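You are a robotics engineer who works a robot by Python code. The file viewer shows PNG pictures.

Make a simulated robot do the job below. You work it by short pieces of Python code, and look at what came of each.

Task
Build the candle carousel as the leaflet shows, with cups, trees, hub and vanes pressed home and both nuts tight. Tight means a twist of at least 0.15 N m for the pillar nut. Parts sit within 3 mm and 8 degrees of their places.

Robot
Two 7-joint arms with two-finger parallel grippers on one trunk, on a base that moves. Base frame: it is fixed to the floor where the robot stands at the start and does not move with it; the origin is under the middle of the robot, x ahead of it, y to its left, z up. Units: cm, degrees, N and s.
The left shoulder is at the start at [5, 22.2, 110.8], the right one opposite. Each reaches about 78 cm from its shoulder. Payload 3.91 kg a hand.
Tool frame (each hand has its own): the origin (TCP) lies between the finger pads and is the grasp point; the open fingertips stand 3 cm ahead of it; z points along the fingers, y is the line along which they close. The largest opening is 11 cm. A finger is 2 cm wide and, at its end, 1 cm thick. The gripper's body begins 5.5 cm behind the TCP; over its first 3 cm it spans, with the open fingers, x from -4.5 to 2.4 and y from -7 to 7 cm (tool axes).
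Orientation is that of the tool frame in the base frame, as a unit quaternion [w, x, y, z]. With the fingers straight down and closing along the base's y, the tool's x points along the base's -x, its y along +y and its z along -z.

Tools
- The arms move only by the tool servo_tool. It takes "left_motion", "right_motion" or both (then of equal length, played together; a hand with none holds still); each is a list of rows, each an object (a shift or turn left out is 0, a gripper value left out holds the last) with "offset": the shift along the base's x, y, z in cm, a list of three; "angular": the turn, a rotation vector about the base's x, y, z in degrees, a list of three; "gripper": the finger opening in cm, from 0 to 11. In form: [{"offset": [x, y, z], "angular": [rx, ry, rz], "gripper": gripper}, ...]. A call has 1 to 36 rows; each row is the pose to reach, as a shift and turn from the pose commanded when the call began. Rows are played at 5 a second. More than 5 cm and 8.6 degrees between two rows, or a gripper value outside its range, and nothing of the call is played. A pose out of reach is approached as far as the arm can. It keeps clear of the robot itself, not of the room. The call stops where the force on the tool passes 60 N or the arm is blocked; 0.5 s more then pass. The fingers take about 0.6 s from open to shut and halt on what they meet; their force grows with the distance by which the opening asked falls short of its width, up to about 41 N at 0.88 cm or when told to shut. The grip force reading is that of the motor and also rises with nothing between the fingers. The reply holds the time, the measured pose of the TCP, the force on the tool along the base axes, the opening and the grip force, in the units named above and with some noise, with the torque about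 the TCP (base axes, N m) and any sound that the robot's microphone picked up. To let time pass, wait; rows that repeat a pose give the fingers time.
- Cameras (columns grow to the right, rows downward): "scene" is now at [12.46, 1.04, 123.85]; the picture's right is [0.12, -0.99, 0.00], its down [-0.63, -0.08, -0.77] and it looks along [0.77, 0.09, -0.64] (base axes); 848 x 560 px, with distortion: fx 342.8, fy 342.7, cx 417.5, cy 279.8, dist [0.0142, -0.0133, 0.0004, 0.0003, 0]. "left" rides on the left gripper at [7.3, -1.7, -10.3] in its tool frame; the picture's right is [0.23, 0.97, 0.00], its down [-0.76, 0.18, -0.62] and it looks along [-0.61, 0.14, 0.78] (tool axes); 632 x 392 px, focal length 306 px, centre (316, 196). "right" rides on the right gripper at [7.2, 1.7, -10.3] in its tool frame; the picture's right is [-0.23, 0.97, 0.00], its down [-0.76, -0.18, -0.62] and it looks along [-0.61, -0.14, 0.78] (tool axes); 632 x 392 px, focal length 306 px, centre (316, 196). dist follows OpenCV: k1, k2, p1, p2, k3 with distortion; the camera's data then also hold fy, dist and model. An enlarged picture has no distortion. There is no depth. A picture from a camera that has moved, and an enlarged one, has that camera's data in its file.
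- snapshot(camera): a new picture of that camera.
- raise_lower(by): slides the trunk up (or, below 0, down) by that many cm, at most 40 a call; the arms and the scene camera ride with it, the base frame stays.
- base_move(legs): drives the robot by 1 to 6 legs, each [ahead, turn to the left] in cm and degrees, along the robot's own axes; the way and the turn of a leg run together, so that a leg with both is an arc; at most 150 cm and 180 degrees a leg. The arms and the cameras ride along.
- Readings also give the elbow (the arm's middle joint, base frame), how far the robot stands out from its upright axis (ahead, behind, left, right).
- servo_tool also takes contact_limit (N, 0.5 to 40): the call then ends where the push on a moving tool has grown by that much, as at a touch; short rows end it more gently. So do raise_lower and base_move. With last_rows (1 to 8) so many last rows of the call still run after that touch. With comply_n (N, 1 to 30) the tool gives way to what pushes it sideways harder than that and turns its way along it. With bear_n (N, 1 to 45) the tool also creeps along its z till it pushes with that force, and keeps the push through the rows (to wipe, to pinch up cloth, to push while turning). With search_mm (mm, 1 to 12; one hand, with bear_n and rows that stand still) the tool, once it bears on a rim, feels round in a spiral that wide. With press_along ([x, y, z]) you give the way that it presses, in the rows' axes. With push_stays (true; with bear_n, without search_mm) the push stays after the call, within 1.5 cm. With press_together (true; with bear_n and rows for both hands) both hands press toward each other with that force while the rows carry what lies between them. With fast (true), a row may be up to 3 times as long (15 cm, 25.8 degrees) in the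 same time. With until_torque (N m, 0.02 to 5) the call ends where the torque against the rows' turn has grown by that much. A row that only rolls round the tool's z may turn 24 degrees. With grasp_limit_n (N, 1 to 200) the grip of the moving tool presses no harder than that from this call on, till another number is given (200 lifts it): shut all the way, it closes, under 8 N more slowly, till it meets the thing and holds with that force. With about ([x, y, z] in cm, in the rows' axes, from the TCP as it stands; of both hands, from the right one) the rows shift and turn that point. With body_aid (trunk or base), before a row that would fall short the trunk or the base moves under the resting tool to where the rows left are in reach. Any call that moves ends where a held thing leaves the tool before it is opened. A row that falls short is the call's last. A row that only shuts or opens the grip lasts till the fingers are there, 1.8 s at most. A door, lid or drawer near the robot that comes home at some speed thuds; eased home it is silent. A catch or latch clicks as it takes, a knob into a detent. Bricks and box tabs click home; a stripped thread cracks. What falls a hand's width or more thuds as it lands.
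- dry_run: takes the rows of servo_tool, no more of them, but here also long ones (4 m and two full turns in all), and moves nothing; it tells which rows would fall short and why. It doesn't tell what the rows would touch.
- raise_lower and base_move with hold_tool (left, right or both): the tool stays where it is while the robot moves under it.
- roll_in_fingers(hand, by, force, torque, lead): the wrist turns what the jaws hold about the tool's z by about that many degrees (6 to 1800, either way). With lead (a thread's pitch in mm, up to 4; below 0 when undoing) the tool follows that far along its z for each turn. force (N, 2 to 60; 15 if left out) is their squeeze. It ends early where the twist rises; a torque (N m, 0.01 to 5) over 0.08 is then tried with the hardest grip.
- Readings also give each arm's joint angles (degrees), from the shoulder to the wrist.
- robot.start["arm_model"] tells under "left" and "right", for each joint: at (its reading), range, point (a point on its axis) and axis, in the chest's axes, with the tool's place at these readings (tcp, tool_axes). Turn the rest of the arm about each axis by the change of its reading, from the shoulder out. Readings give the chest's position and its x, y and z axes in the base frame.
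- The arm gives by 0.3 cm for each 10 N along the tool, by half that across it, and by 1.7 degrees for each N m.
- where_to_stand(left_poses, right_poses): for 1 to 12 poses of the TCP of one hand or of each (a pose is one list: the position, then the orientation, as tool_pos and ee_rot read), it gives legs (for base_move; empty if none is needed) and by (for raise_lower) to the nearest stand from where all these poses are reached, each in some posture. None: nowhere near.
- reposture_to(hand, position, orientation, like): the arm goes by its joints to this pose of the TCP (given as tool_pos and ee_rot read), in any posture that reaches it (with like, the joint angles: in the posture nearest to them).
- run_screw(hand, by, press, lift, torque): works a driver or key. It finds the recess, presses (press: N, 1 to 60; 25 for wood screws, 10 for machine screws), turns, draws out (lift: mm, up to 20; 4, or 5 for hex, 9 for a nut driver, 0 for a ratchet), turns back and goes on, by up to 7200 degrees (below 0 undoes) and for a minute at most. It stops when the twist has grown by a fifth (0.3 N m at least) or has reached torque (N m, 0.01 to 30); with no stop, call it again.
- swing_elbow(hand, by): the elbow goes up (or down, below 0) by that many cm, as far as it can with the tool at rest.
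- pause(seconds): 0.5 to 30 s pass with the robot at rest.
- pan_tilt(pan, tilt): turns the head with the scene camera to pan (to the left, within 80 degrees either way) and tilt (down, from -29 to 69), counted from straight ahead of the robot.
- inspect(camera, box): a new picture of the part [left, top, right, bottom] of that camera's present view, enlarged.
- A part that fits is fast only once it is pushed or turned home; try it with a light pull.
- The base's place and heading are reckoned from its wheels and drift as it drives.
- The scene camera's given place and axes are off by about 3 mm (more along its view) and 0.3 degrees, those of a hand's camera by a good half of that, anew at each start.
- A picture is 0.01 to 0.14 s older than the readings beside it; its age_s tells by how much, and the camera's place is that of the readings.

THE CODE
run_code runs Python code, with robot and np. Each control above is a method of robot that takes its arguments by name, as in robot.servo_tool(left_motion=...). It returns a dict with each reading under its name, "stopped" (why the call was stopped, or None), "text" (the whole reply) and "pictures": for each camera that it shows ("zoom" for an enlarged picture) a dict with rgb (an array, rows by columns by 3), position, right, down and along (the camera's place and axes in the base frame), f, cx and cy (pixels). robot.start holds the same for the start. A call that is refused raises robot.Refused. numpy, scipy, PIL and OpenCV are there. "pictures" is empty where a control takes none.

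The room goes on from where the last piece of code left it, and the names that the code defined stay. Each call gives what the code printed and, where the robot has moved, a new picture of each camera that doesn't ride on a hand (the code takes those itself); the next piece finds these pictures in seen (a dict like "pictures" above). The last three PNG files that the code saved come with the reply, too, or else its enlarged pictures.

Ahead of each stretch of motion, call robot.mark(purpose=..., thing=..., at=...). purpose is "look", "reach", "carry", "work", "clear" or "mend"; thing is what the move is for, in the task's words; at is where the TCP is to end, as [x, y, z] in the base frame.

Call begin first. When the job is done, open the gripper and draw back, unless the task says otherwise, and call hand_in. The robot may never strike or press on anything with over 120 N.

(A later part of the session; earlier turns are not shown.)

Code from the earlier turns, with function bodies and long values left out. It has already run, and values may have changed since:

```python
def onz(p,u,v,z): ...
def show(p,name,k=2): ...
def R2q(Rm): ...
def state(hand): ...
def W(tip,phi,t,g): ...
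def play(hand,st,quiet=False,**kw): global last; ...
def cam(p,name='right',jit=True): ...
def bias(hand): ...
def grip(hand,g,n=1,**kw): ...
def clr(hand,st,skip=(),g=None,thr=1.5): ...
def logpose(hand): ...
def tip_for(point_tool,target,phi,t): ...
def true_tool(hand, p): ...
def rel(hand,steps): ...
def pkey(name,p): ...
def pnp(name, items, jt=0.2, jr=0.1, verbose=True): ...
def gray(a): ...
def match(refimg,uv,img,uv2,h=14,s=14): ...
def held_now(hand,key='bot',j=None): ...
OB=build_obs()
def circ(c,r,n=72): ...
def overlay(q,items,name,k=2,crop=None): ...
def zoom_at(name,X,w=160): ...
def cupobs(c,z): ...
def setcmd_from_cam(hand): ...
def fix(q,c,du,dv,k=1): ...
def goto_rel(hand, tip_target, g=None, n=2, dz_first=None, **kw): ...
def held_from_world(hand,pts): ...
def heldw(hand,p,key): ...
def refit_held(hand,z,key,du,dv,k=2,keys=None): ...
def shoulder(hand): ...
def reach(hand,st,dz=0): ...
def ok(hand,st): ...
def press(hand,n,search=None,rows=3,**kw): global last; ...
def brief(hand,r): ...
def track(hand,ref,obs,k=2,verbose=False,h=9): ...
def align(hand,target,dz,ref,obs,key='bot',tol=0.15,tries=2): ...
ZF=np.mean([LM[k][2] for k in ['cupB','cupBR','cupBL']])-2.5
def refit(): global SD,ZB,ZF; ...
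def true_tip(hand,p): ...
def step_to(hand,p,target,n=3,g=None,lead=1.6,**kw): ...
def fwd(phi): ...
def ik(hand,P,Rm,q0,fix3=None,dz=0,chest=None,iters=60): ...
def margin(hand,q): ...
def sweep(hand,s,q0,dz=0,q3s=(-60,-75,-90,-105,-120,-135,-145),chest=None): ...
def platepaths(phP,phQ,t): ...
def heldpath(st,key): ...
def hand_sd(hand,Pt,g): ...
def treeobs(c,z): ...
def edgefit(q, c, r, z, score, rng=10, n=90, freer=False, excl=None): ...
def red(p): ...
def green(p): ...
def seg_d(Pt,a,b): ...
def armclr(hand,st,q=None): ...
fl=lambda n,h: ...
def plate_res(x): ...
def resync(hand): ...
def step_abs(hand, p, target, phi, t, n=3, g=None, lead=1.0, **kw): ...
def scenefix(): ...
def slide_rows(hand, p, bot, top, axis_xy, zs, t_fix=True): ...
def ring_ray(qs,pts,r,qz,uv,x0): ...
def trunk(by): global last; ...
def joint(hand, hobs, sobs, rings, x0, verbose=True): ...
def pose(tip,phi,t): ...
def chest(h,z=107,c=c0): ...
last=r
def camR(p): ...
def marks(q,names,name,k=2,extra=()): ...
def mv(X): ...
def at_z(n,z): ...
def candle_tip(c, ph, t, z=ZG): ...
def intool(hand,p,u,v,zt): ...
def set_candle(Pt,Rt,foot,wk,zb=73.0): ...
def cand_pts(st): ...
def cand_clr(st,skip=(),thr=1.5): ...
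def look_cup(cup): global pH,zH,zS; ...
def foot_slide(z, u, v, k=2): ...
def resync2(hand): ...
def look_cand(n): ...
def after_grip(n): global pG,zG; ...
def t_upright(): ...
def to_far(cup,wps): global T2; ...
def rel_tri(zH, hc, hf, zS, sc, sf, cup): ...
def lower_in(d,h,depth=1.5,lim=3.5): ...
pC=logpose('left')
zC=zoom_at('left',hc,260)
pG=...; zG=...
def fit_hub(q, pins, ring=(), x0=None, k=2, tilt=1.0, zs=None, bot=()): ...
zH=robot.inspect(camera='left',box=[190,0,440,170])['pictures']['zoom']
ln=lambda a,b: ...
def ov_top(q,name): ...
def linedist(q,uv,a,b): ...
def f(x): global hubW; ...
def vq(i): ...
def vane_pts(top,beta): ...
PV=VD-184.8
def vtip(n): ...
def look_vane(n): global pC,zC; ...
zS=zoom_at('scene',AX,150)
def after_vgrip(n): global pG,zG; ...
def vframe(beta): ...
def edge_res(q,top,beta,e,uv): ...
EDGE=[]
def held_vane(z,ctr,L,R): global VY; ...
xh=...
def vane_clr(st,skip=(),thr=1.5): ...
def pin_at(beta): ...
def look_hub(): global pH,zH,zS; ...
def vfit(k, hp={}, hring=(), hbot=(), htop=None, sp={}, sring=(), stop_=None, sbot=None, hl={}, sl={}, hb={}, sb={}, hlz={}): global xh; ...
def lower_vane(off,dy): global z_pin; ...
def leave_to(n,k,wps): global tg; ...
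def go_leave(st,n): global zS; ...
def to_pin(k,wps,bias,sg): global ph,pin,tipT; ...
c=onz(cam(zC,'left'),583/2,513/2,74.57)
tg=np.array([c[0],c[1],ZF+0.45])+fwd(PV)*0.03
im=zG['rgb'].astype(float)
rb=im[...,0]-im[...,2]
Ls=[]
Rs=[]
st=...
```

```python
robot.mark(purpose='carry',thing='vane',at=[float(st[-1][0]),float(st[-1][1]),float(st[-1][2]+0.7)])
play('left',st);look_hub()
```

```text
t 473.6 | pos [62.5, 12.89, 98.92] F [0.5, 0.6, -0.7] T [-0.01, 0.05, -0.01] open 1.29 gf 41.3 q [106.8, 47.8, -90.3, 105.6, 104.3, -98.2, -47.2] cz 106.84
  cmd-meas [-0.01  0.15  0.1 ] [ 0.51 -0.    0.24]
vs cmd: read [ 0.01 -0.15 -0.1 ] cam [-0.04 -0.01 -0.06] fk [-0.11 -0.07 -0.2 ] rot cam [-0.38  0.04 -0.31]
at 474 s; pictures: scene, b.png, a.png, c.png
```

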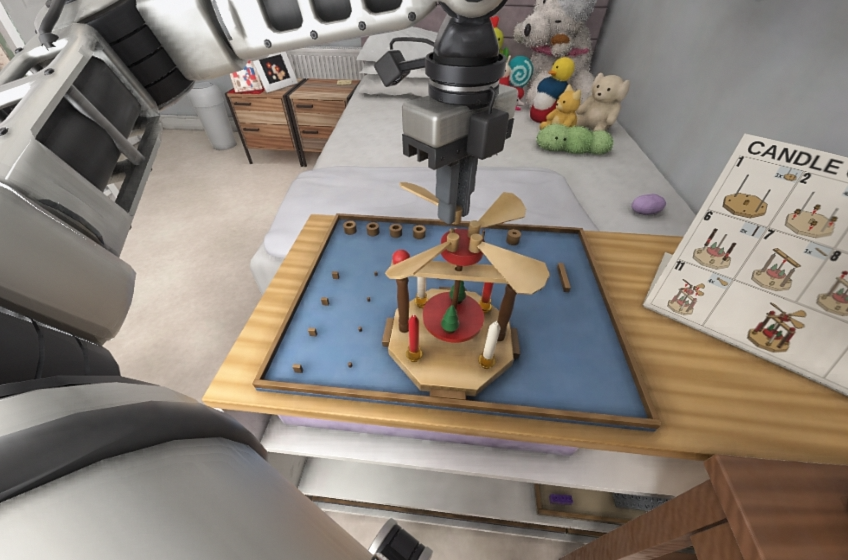

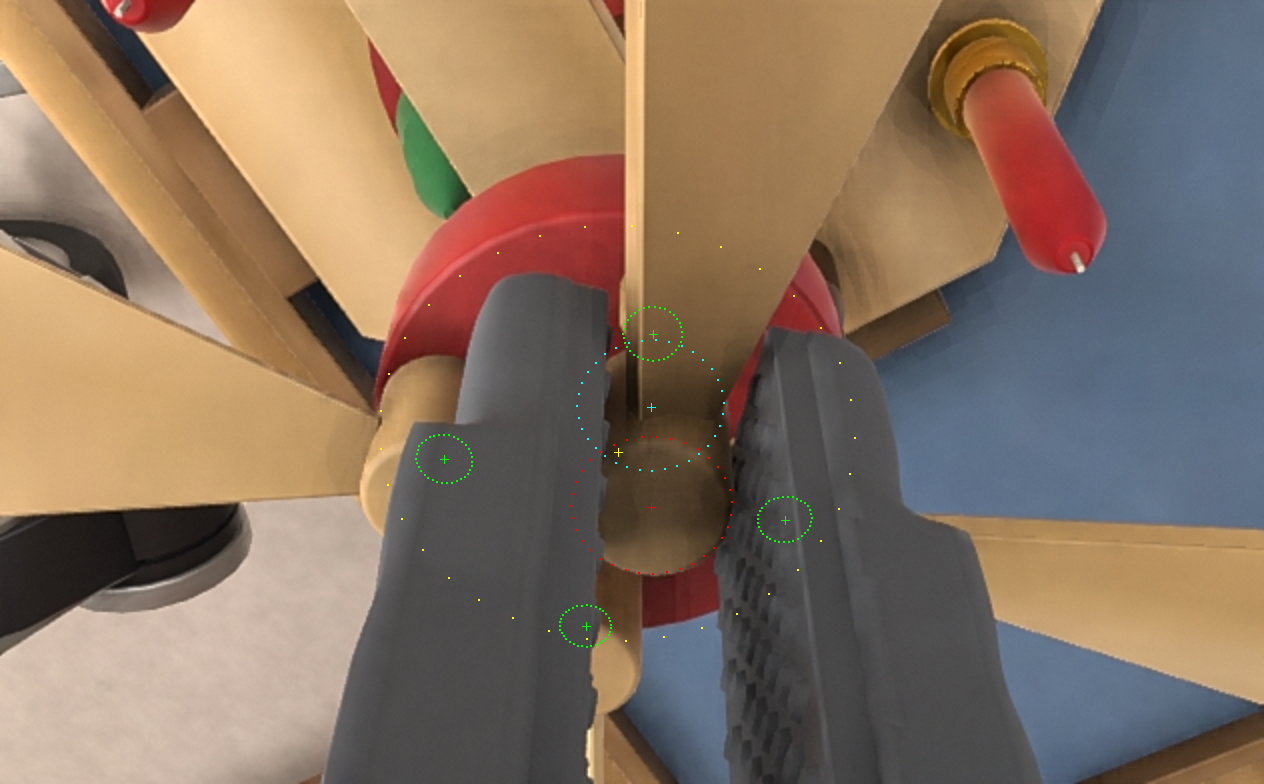

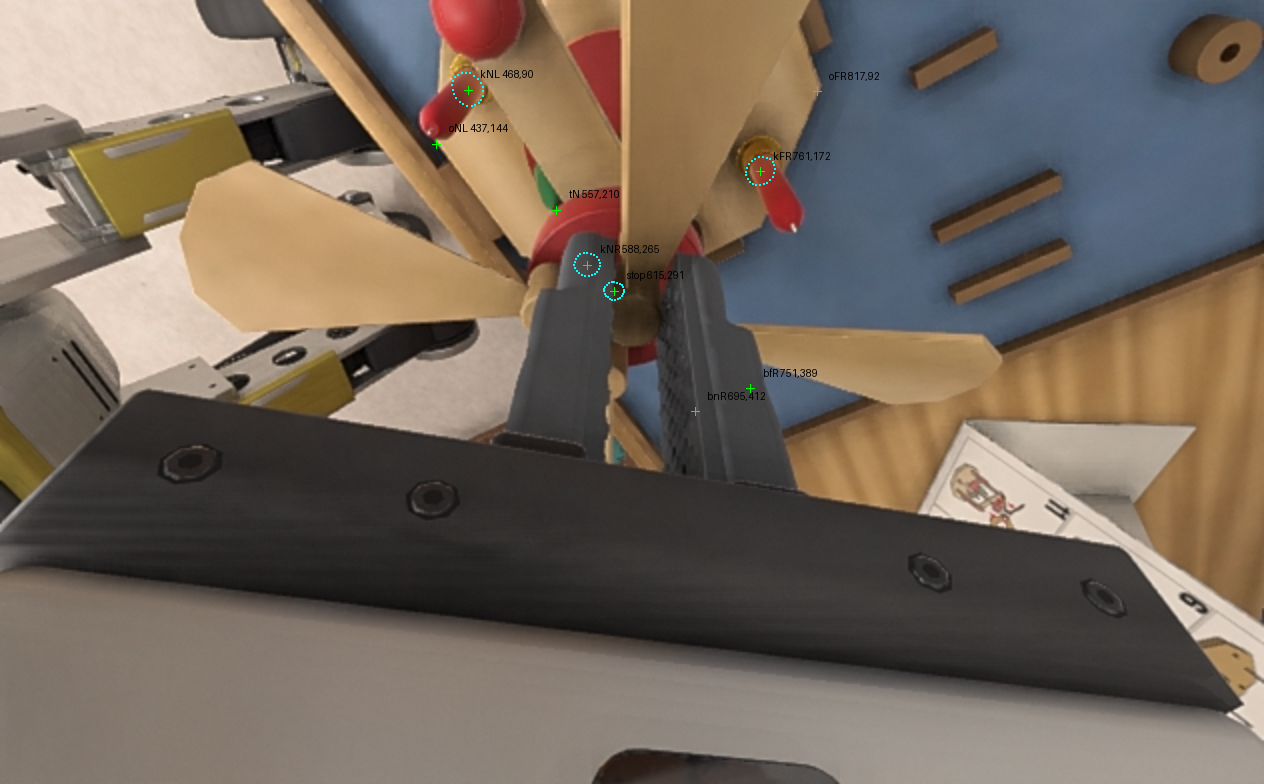

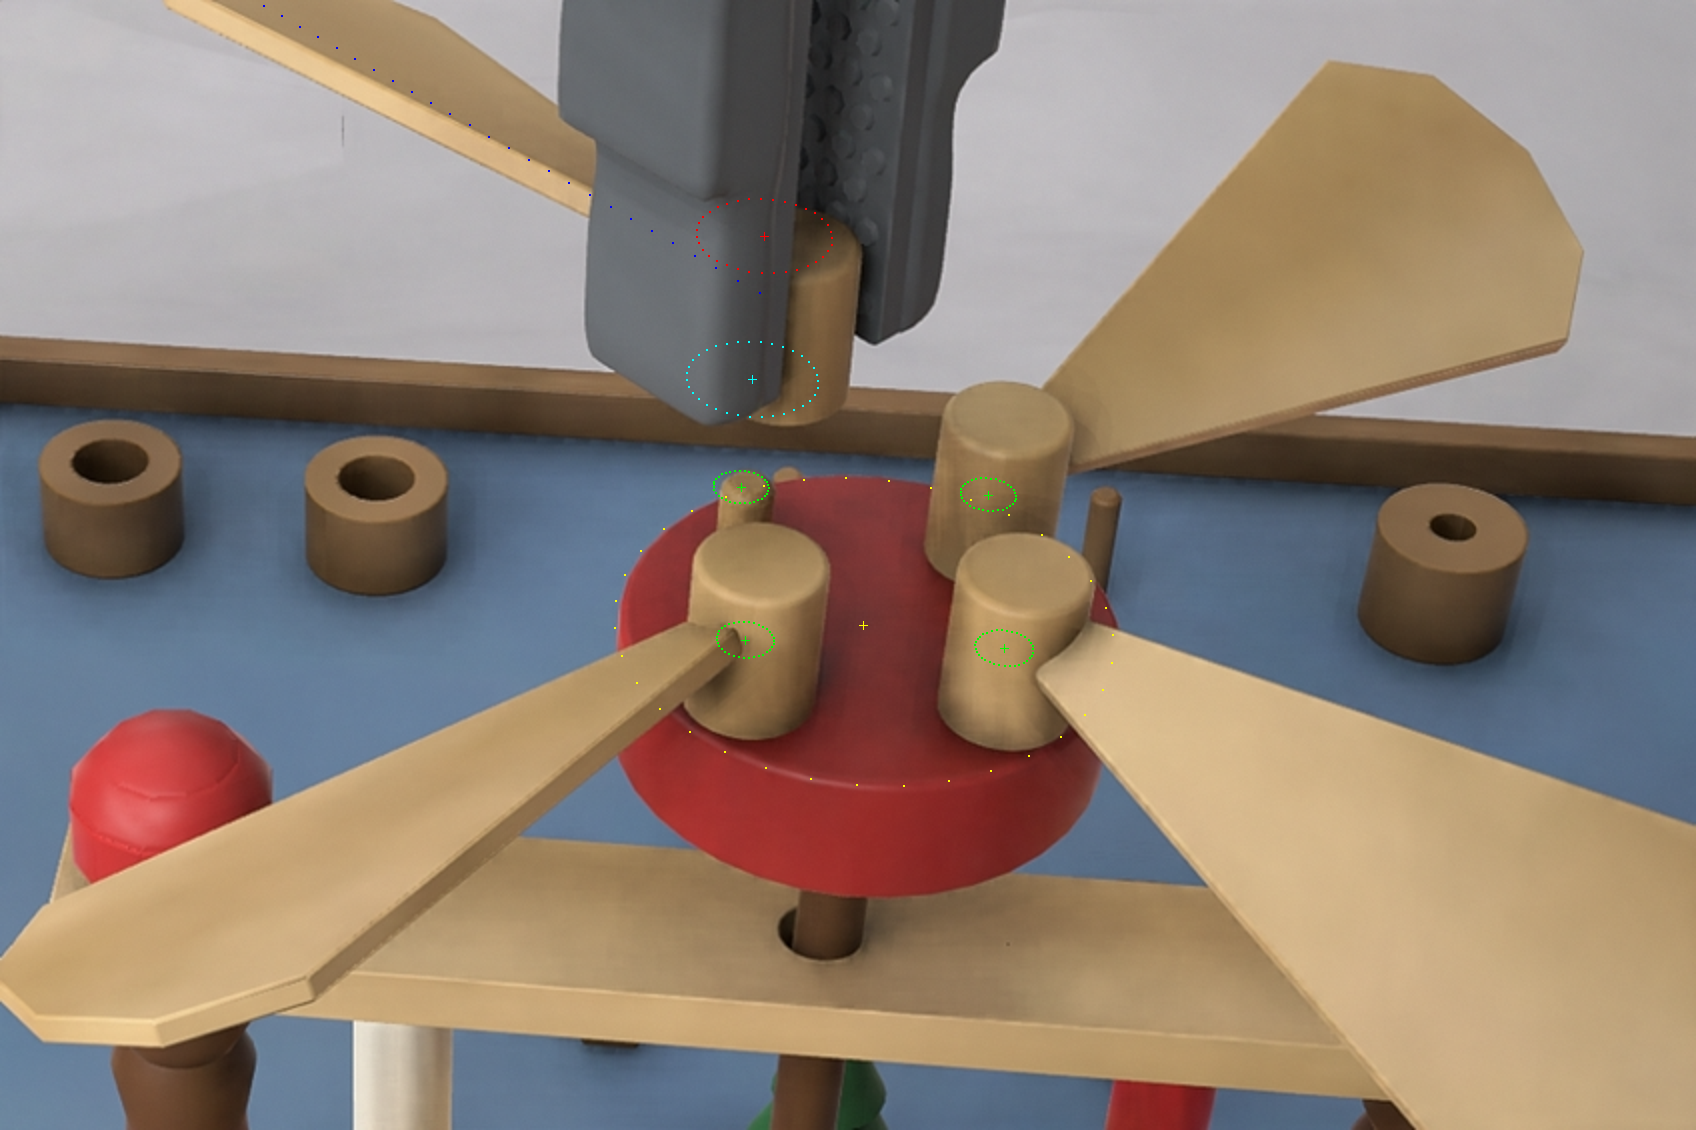

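```python
show(zH,'a.png') if False else None
off,dy=vfit(1,hring=[(600,212),(500,241),(680,622)],hbot=[(600,155),(500,182),(430,243)],htop=(652,507),
 sp={1:(747,486)},sb={0:(1008,419),2:(761,562),3:(1024,572)},sring=[(620,625),(845,476),(1116,622),(890,785),(760,762),(1000,768)],
 stop_=(793,245),sbot=(782,388),hl=dict(oFR=(818,93),hold=(1229,51)),sl=dict(g4=(376,478),g3=(110,461),hold=(1452,527)))
print(off,dy,xh)
from PIL import Image
Image.fromarray(zH['rgb']).crop((150,50,480,380)).resize((1320,1320),Image.LANCZOS).save('a.png')
Image.fromarray(zS['rgb']).crop((280,80,580,400)).resize((1200,1280),Image.LANCZOS).save('b.png')
```

```text
jh [ 0.01 -0.27 -0.13  0.11  0.22 -0.12] js [-0.03  0.07 -0.1   0.03  0.05 -0.08] dt [-0.03  0.01  0.05] hub [ 61.22  11.46  93.93 -36.37]
res [ 1.1 -1.3 -1.2 -0.2 -0.5  1.2  0.  -0.3 -0.2 -1.8 -1.   0.1  0.1 -0.4
  0.8  0.3 -0.9  0.1  0.2 -0.6  0.2  0.4  0.   0.  -1.   0.2  1.2 -3.9
 -2.1  0.5  0.5 -0.8  0.1 -0.7 -0.   4.4]
boss bottom - pin top [-0.06 -0.25  1.32] blade minus radial -0.5 axis lean [ 0.12 -0.12]
[-0.06 -0.25  1.32] -0.4596289126939155 [ 61.22  11.46  93.93 -36.37]
at 474 s; pictures: c.png, a.png, b.png
```

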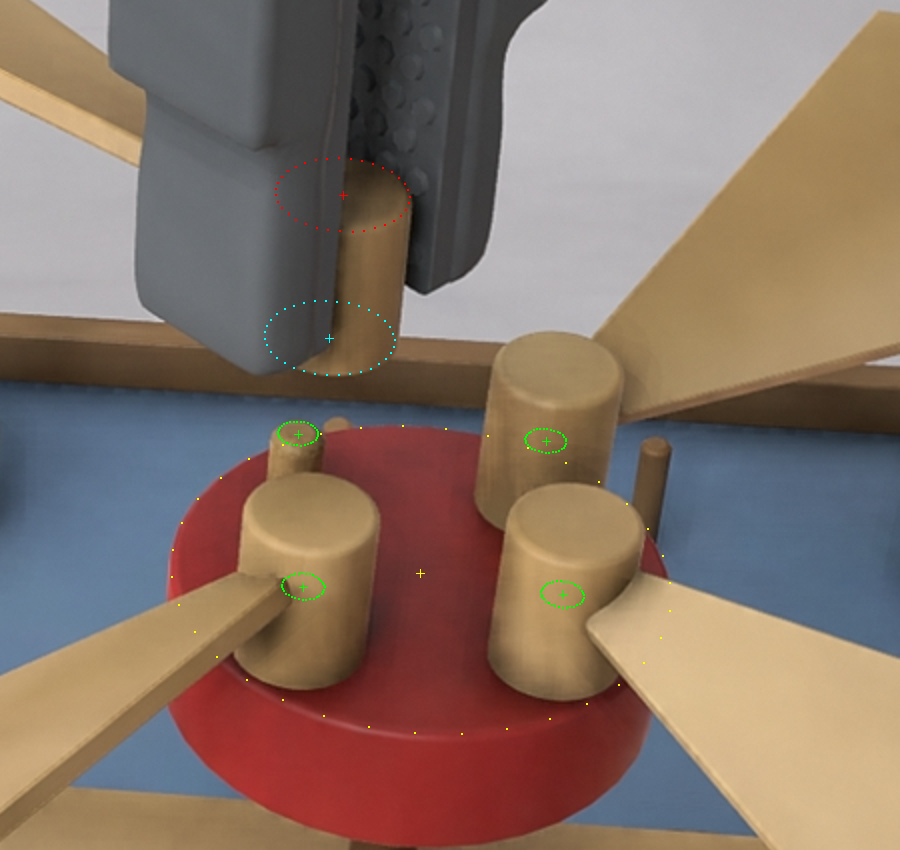

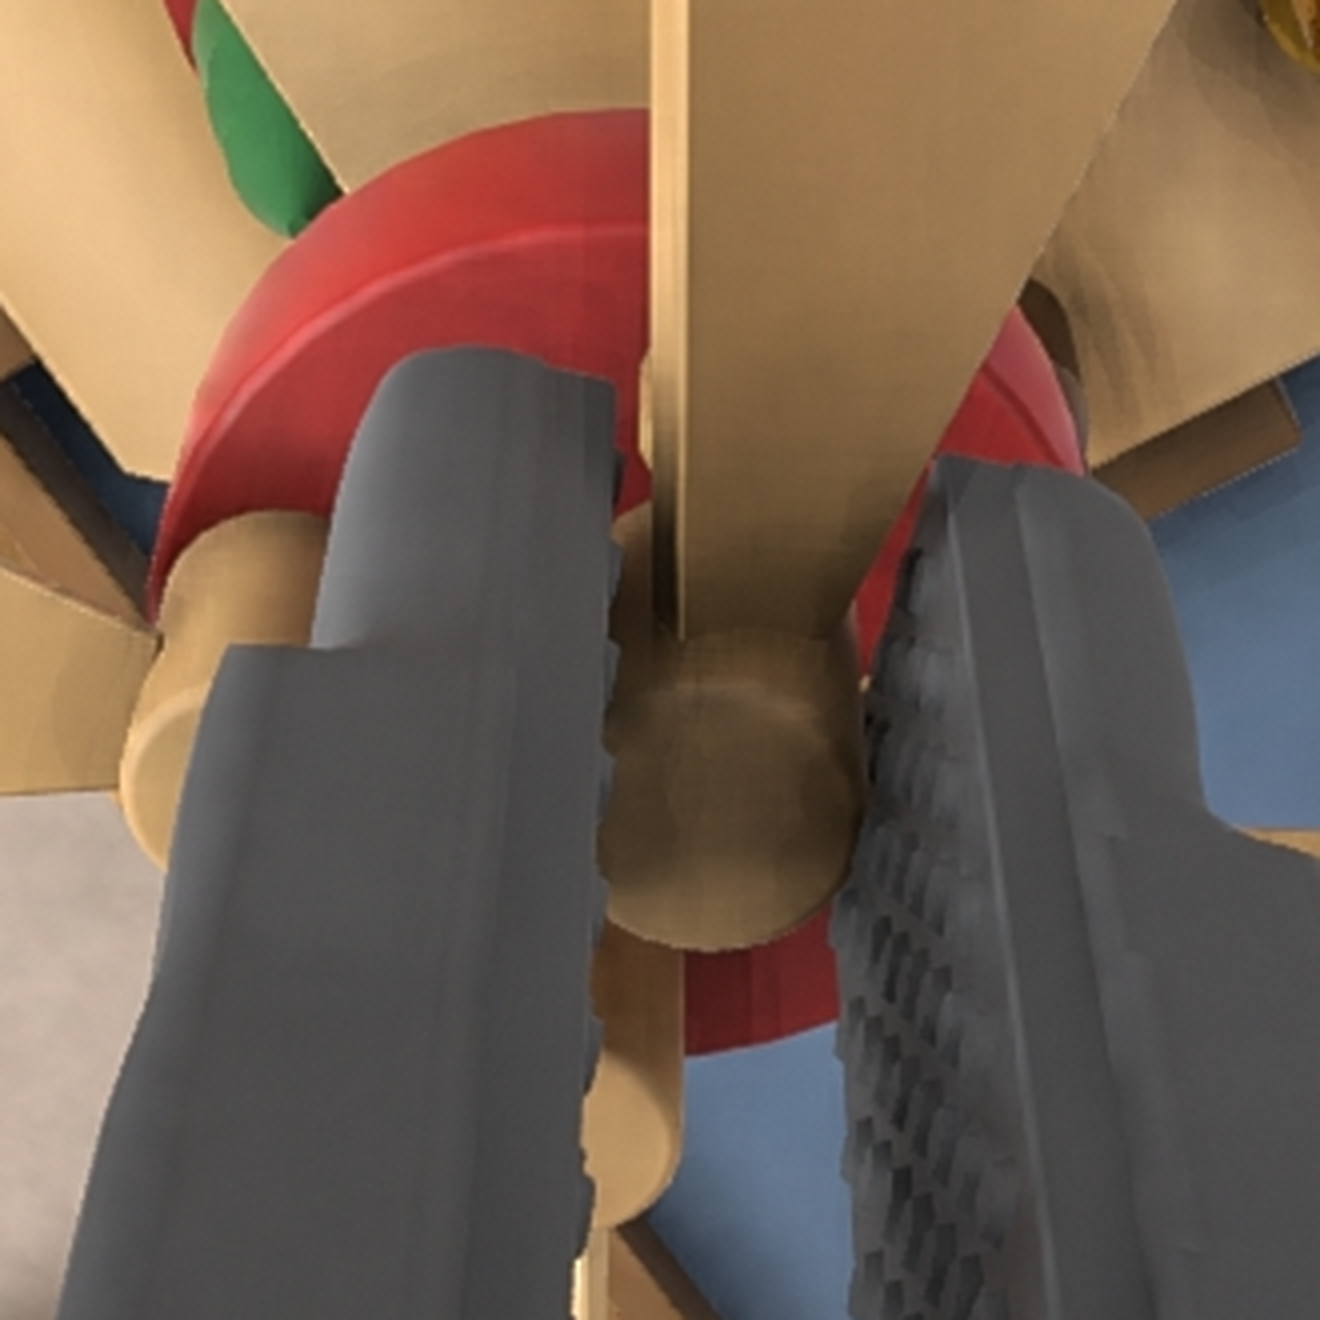

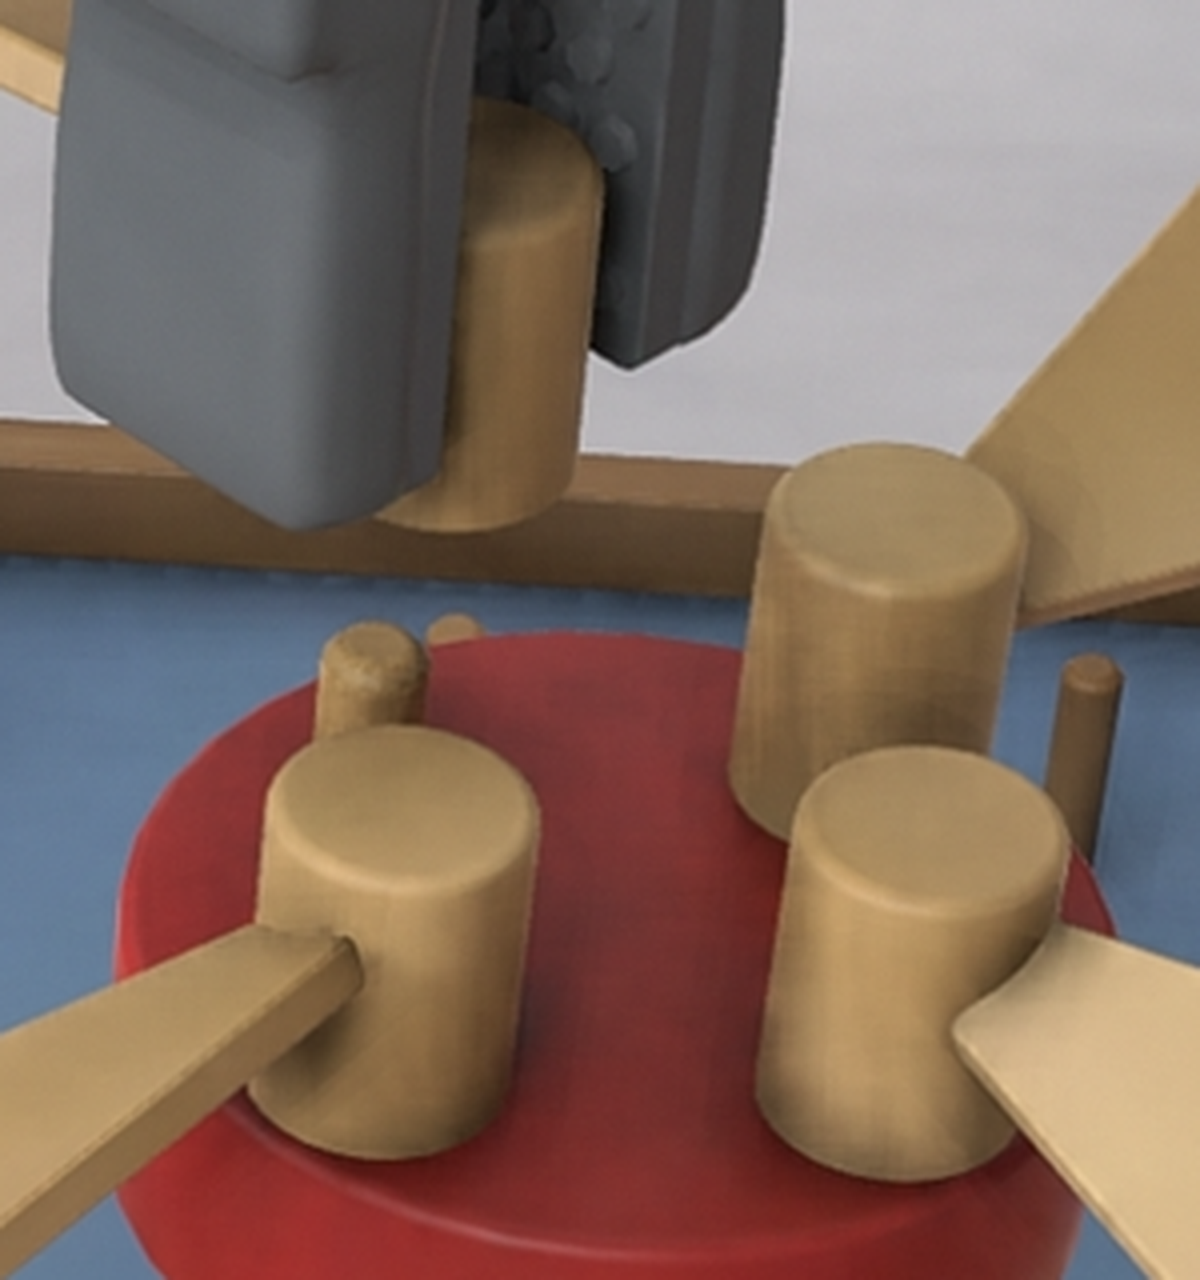

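```python
off2=np.array([-0.05,-0.21,1.32])
robot.mark(purpose='work',thing='vane',at=[62.55,13.2,96.8])
lower_vane(off2,dy)
print(last['text'][-600:])
```

```text
t 474.9 | pos [62.41, 13.23, 96.86] F [0.0, 0.0, 1.8] T [0.01, -0.01, 0.03] open 1.29 gf 41.0 q [104.5, 49.0, -91.2, 107.3, 102.0, -96.1, -46.6] cz 106.84
  cmd-meas [ 0.13  0.02 -0.01] [ 0.41 -0.05  0.18]
below pin top by 0.7400000000000091
vs cmd: read [-0.13 -0.02  0.01] cam [ 0.1   0.08 -0.15] fk [-0.11  0.06 -0.14] rot cam [-0.36 -0.06 -0.13]
1]
right_ee_rot: [0.001, 0.976, 0.219, 0.001]
right_wrist_force: [-1.1, 0.0, 0.0]
right_torque: [-0.05, 0.0, -0.02]
right_opening: 4.98
right_grasp_force: 0.0
right_joint angles: [94.7, 65.3, -65.7, 119.7, -73.2, 113.5, 11.7]
right_elbow: [16.25, -42.01, 108.94]
left joints allow a turn about the tool's z of: [120.0, -220.0]
trunk travel left (down, up): [-31.3, 16.9]
robot x, y, heading: [16.3, 9.89, -21.5]
stands out: [47.9, 29.3, 49.5, 55.3]
chest position: [16.21, 10.08, 106.84]
chest axes: [[0.9314, -0.3641, 0.0001], [0.3641, 0.9314, 0.0], [-0.0001, 0.0, 1.0]]
head pan, tilt: [33.0, 44.1]
at 475 s; pictures: scene, b.png, a.png, c.png
```

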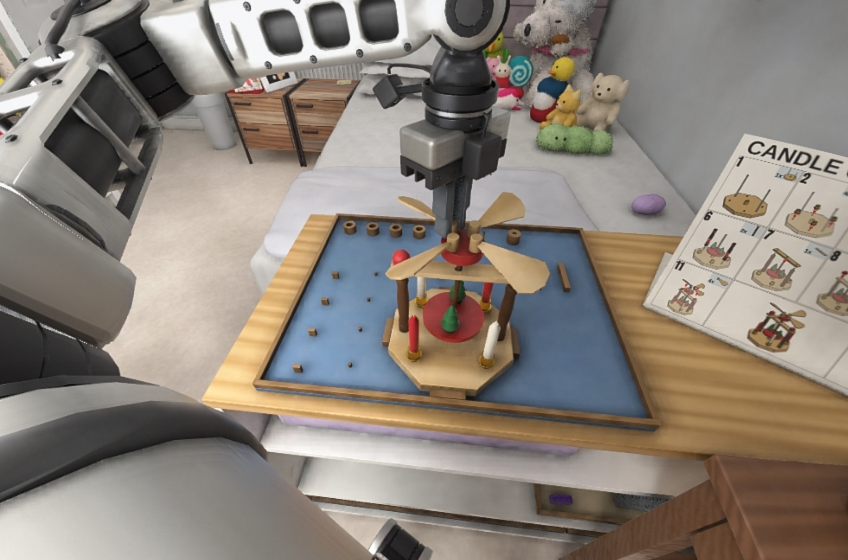

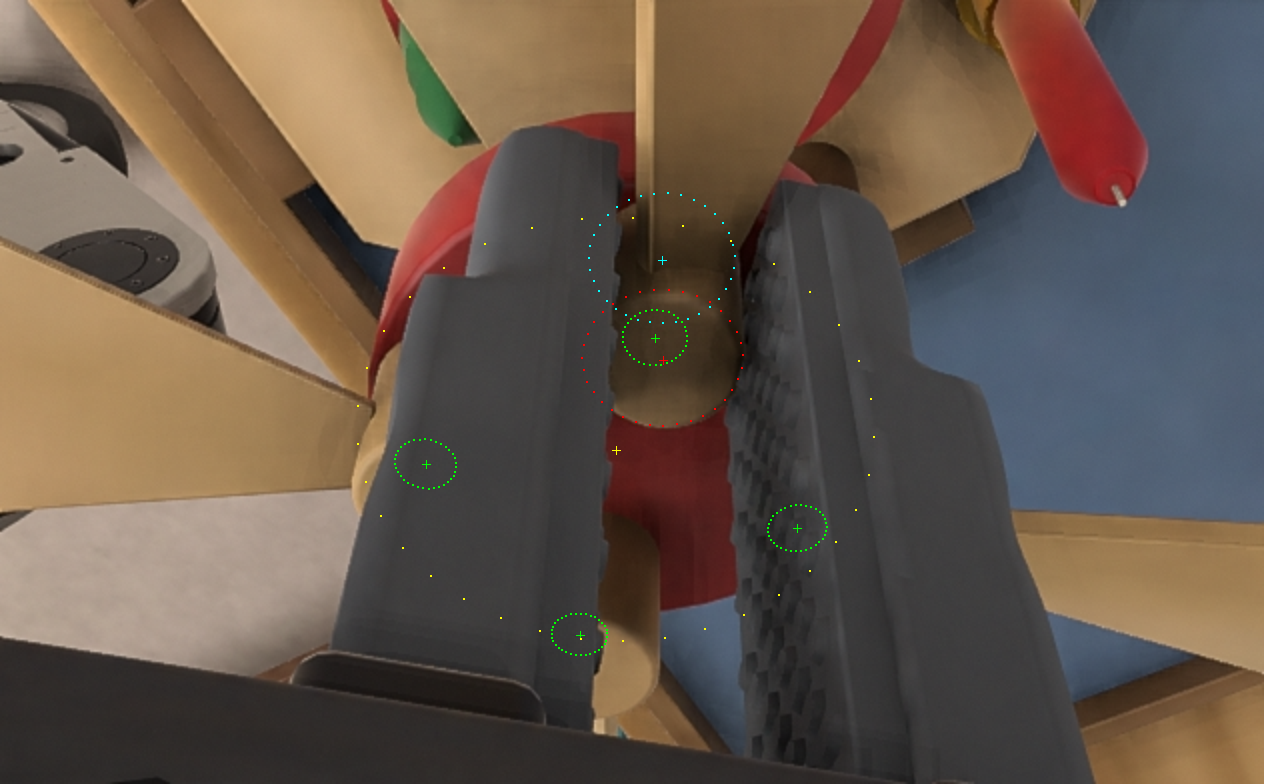

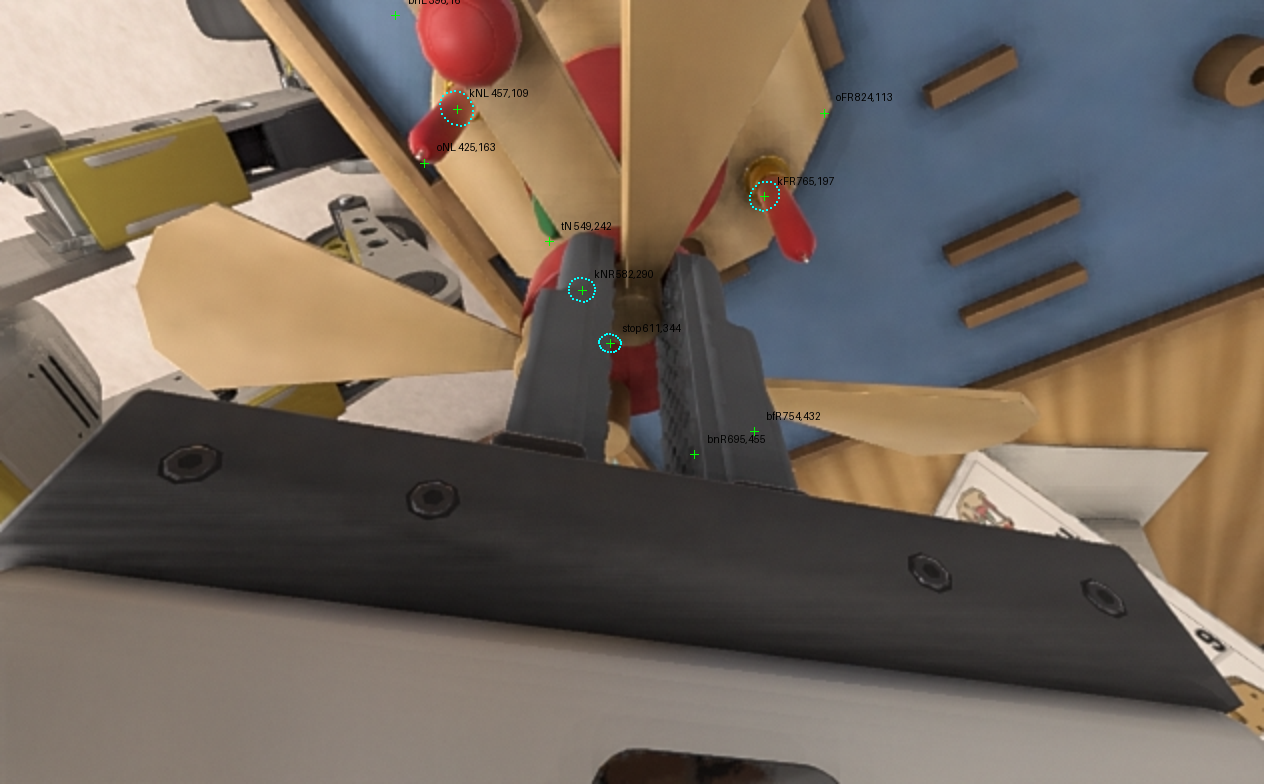

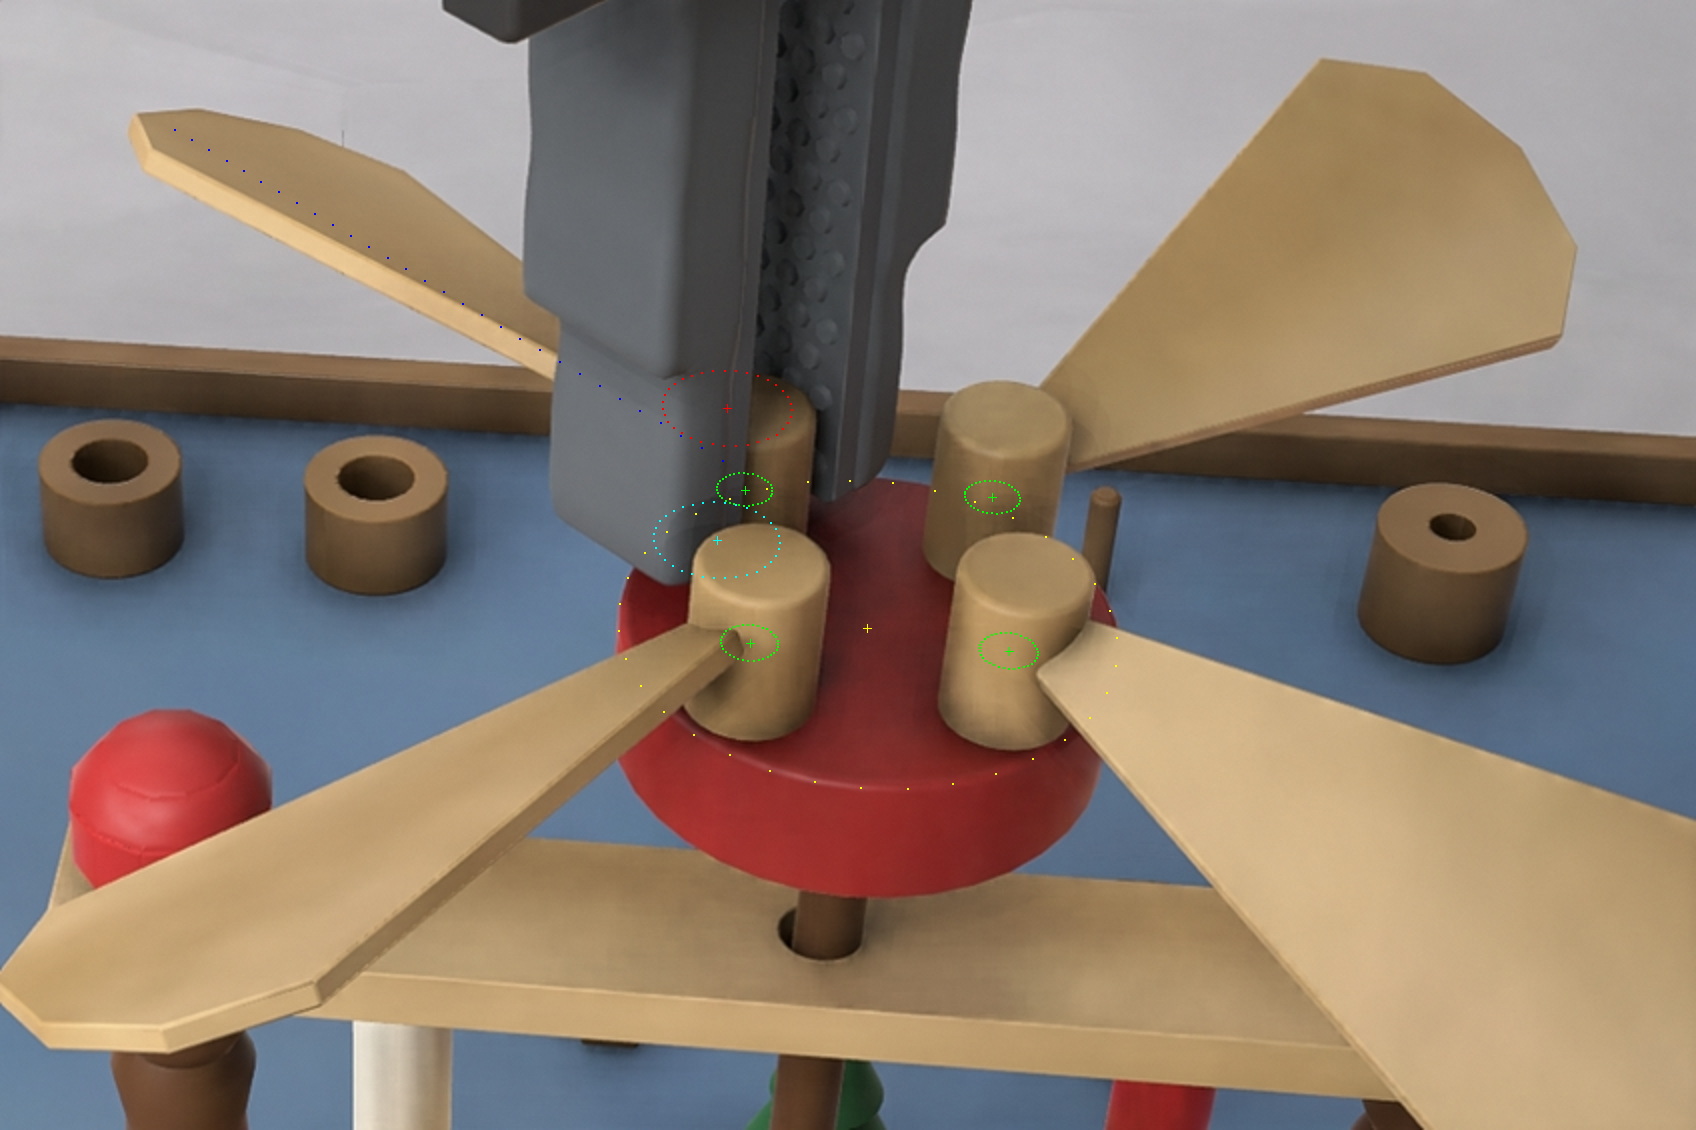

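```python
print(last['text'][:500])
if 'snap' not in last['text']:
    robot.mark(purpose='work',thing='vane',at=[62.5,13.2,96.7])
    st=rel('left',[[0,0,-0.15],[0,0,-0.3],[0,0,-0.3]])
    play('left',st,contact_limit=7)
    print(last['text'][:400])
    print('below pin top by',z_pin-last['left_tool_pos'][2])
    look_hub()
```

```text
t: 474.9
left_tool_pos: [62.41, 13.23, 96.86]
left_ee_rot: [0.003, 0.894, 0.447, -0.002]
left_wrist_force: [0.0, 0.0, 1.8]
left_torque: [0.01, -0.01, 0.03]
left_opening: 1.29
left_grasp_force: 41.0
left_joint angles: [104.5, 49.0, -91.2, 107.3, 102.0, -96.1, -46.6]
left_elbow: [55.67, 41.23, 111.88]
right_tool_pos: [38.46, -27.85, 101.81]
right_ee_rot: [0.001, 0.976, 0.219, 0.001]
right_wrist_force: [-1.1, 0.0, 0.0]
right_torque: [-0.05, 0.0, -0.02]
right_opening: 4.98
right_grasp_force: 0.0
rig
t 475.7 | pos [62.44, 13.27, 96.84] F [0.2, 0.7, 6.7] T [0.14, 0.0, 0.05] open 1.29 gf 40.6 q [104.4, 49.0, -91.2, 107.2, 101.9, -96.2, -46.6] cz 106.85
  >> ['heard: snap']
  cmd-meas [ 0.1  -0.02 -0.29] [0.2  0.1  0.08]
t: 475.7
left_tool_pos: [62.44, 13.27, 96.84]
left_ee_rot: [0.002, 0.894, 0.448, 0.0]
left_wrist_force: [0.2, 0.7, 6.7]
left_torque: [0.14, 0.0, 0.05]
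left_opening: 1.29
left_grasp_force: 40.6
left_joint angles: [104.4, 49.0, -91.2, 107.2, 101.9, -96.2, -46.6]
left_elbow: [55.67, 41.23, 111.88]
right_tool_pos: [38.43, -27.84, 101.81]
right_ee_rot: [0.001, 0.976, 0.219, 0.001]
right_wrist_force: [-
below pin top by 0.7600000000000051
vs cmd: read [-0.1   0.02  0.29] cam [0.13 0.12 0.14] fk [-0.08  0.11  0.14] rot cam [-0.25 -0.15 -0.12]
at 476 s; pictures: scene, b.png, a.png, c.png
```

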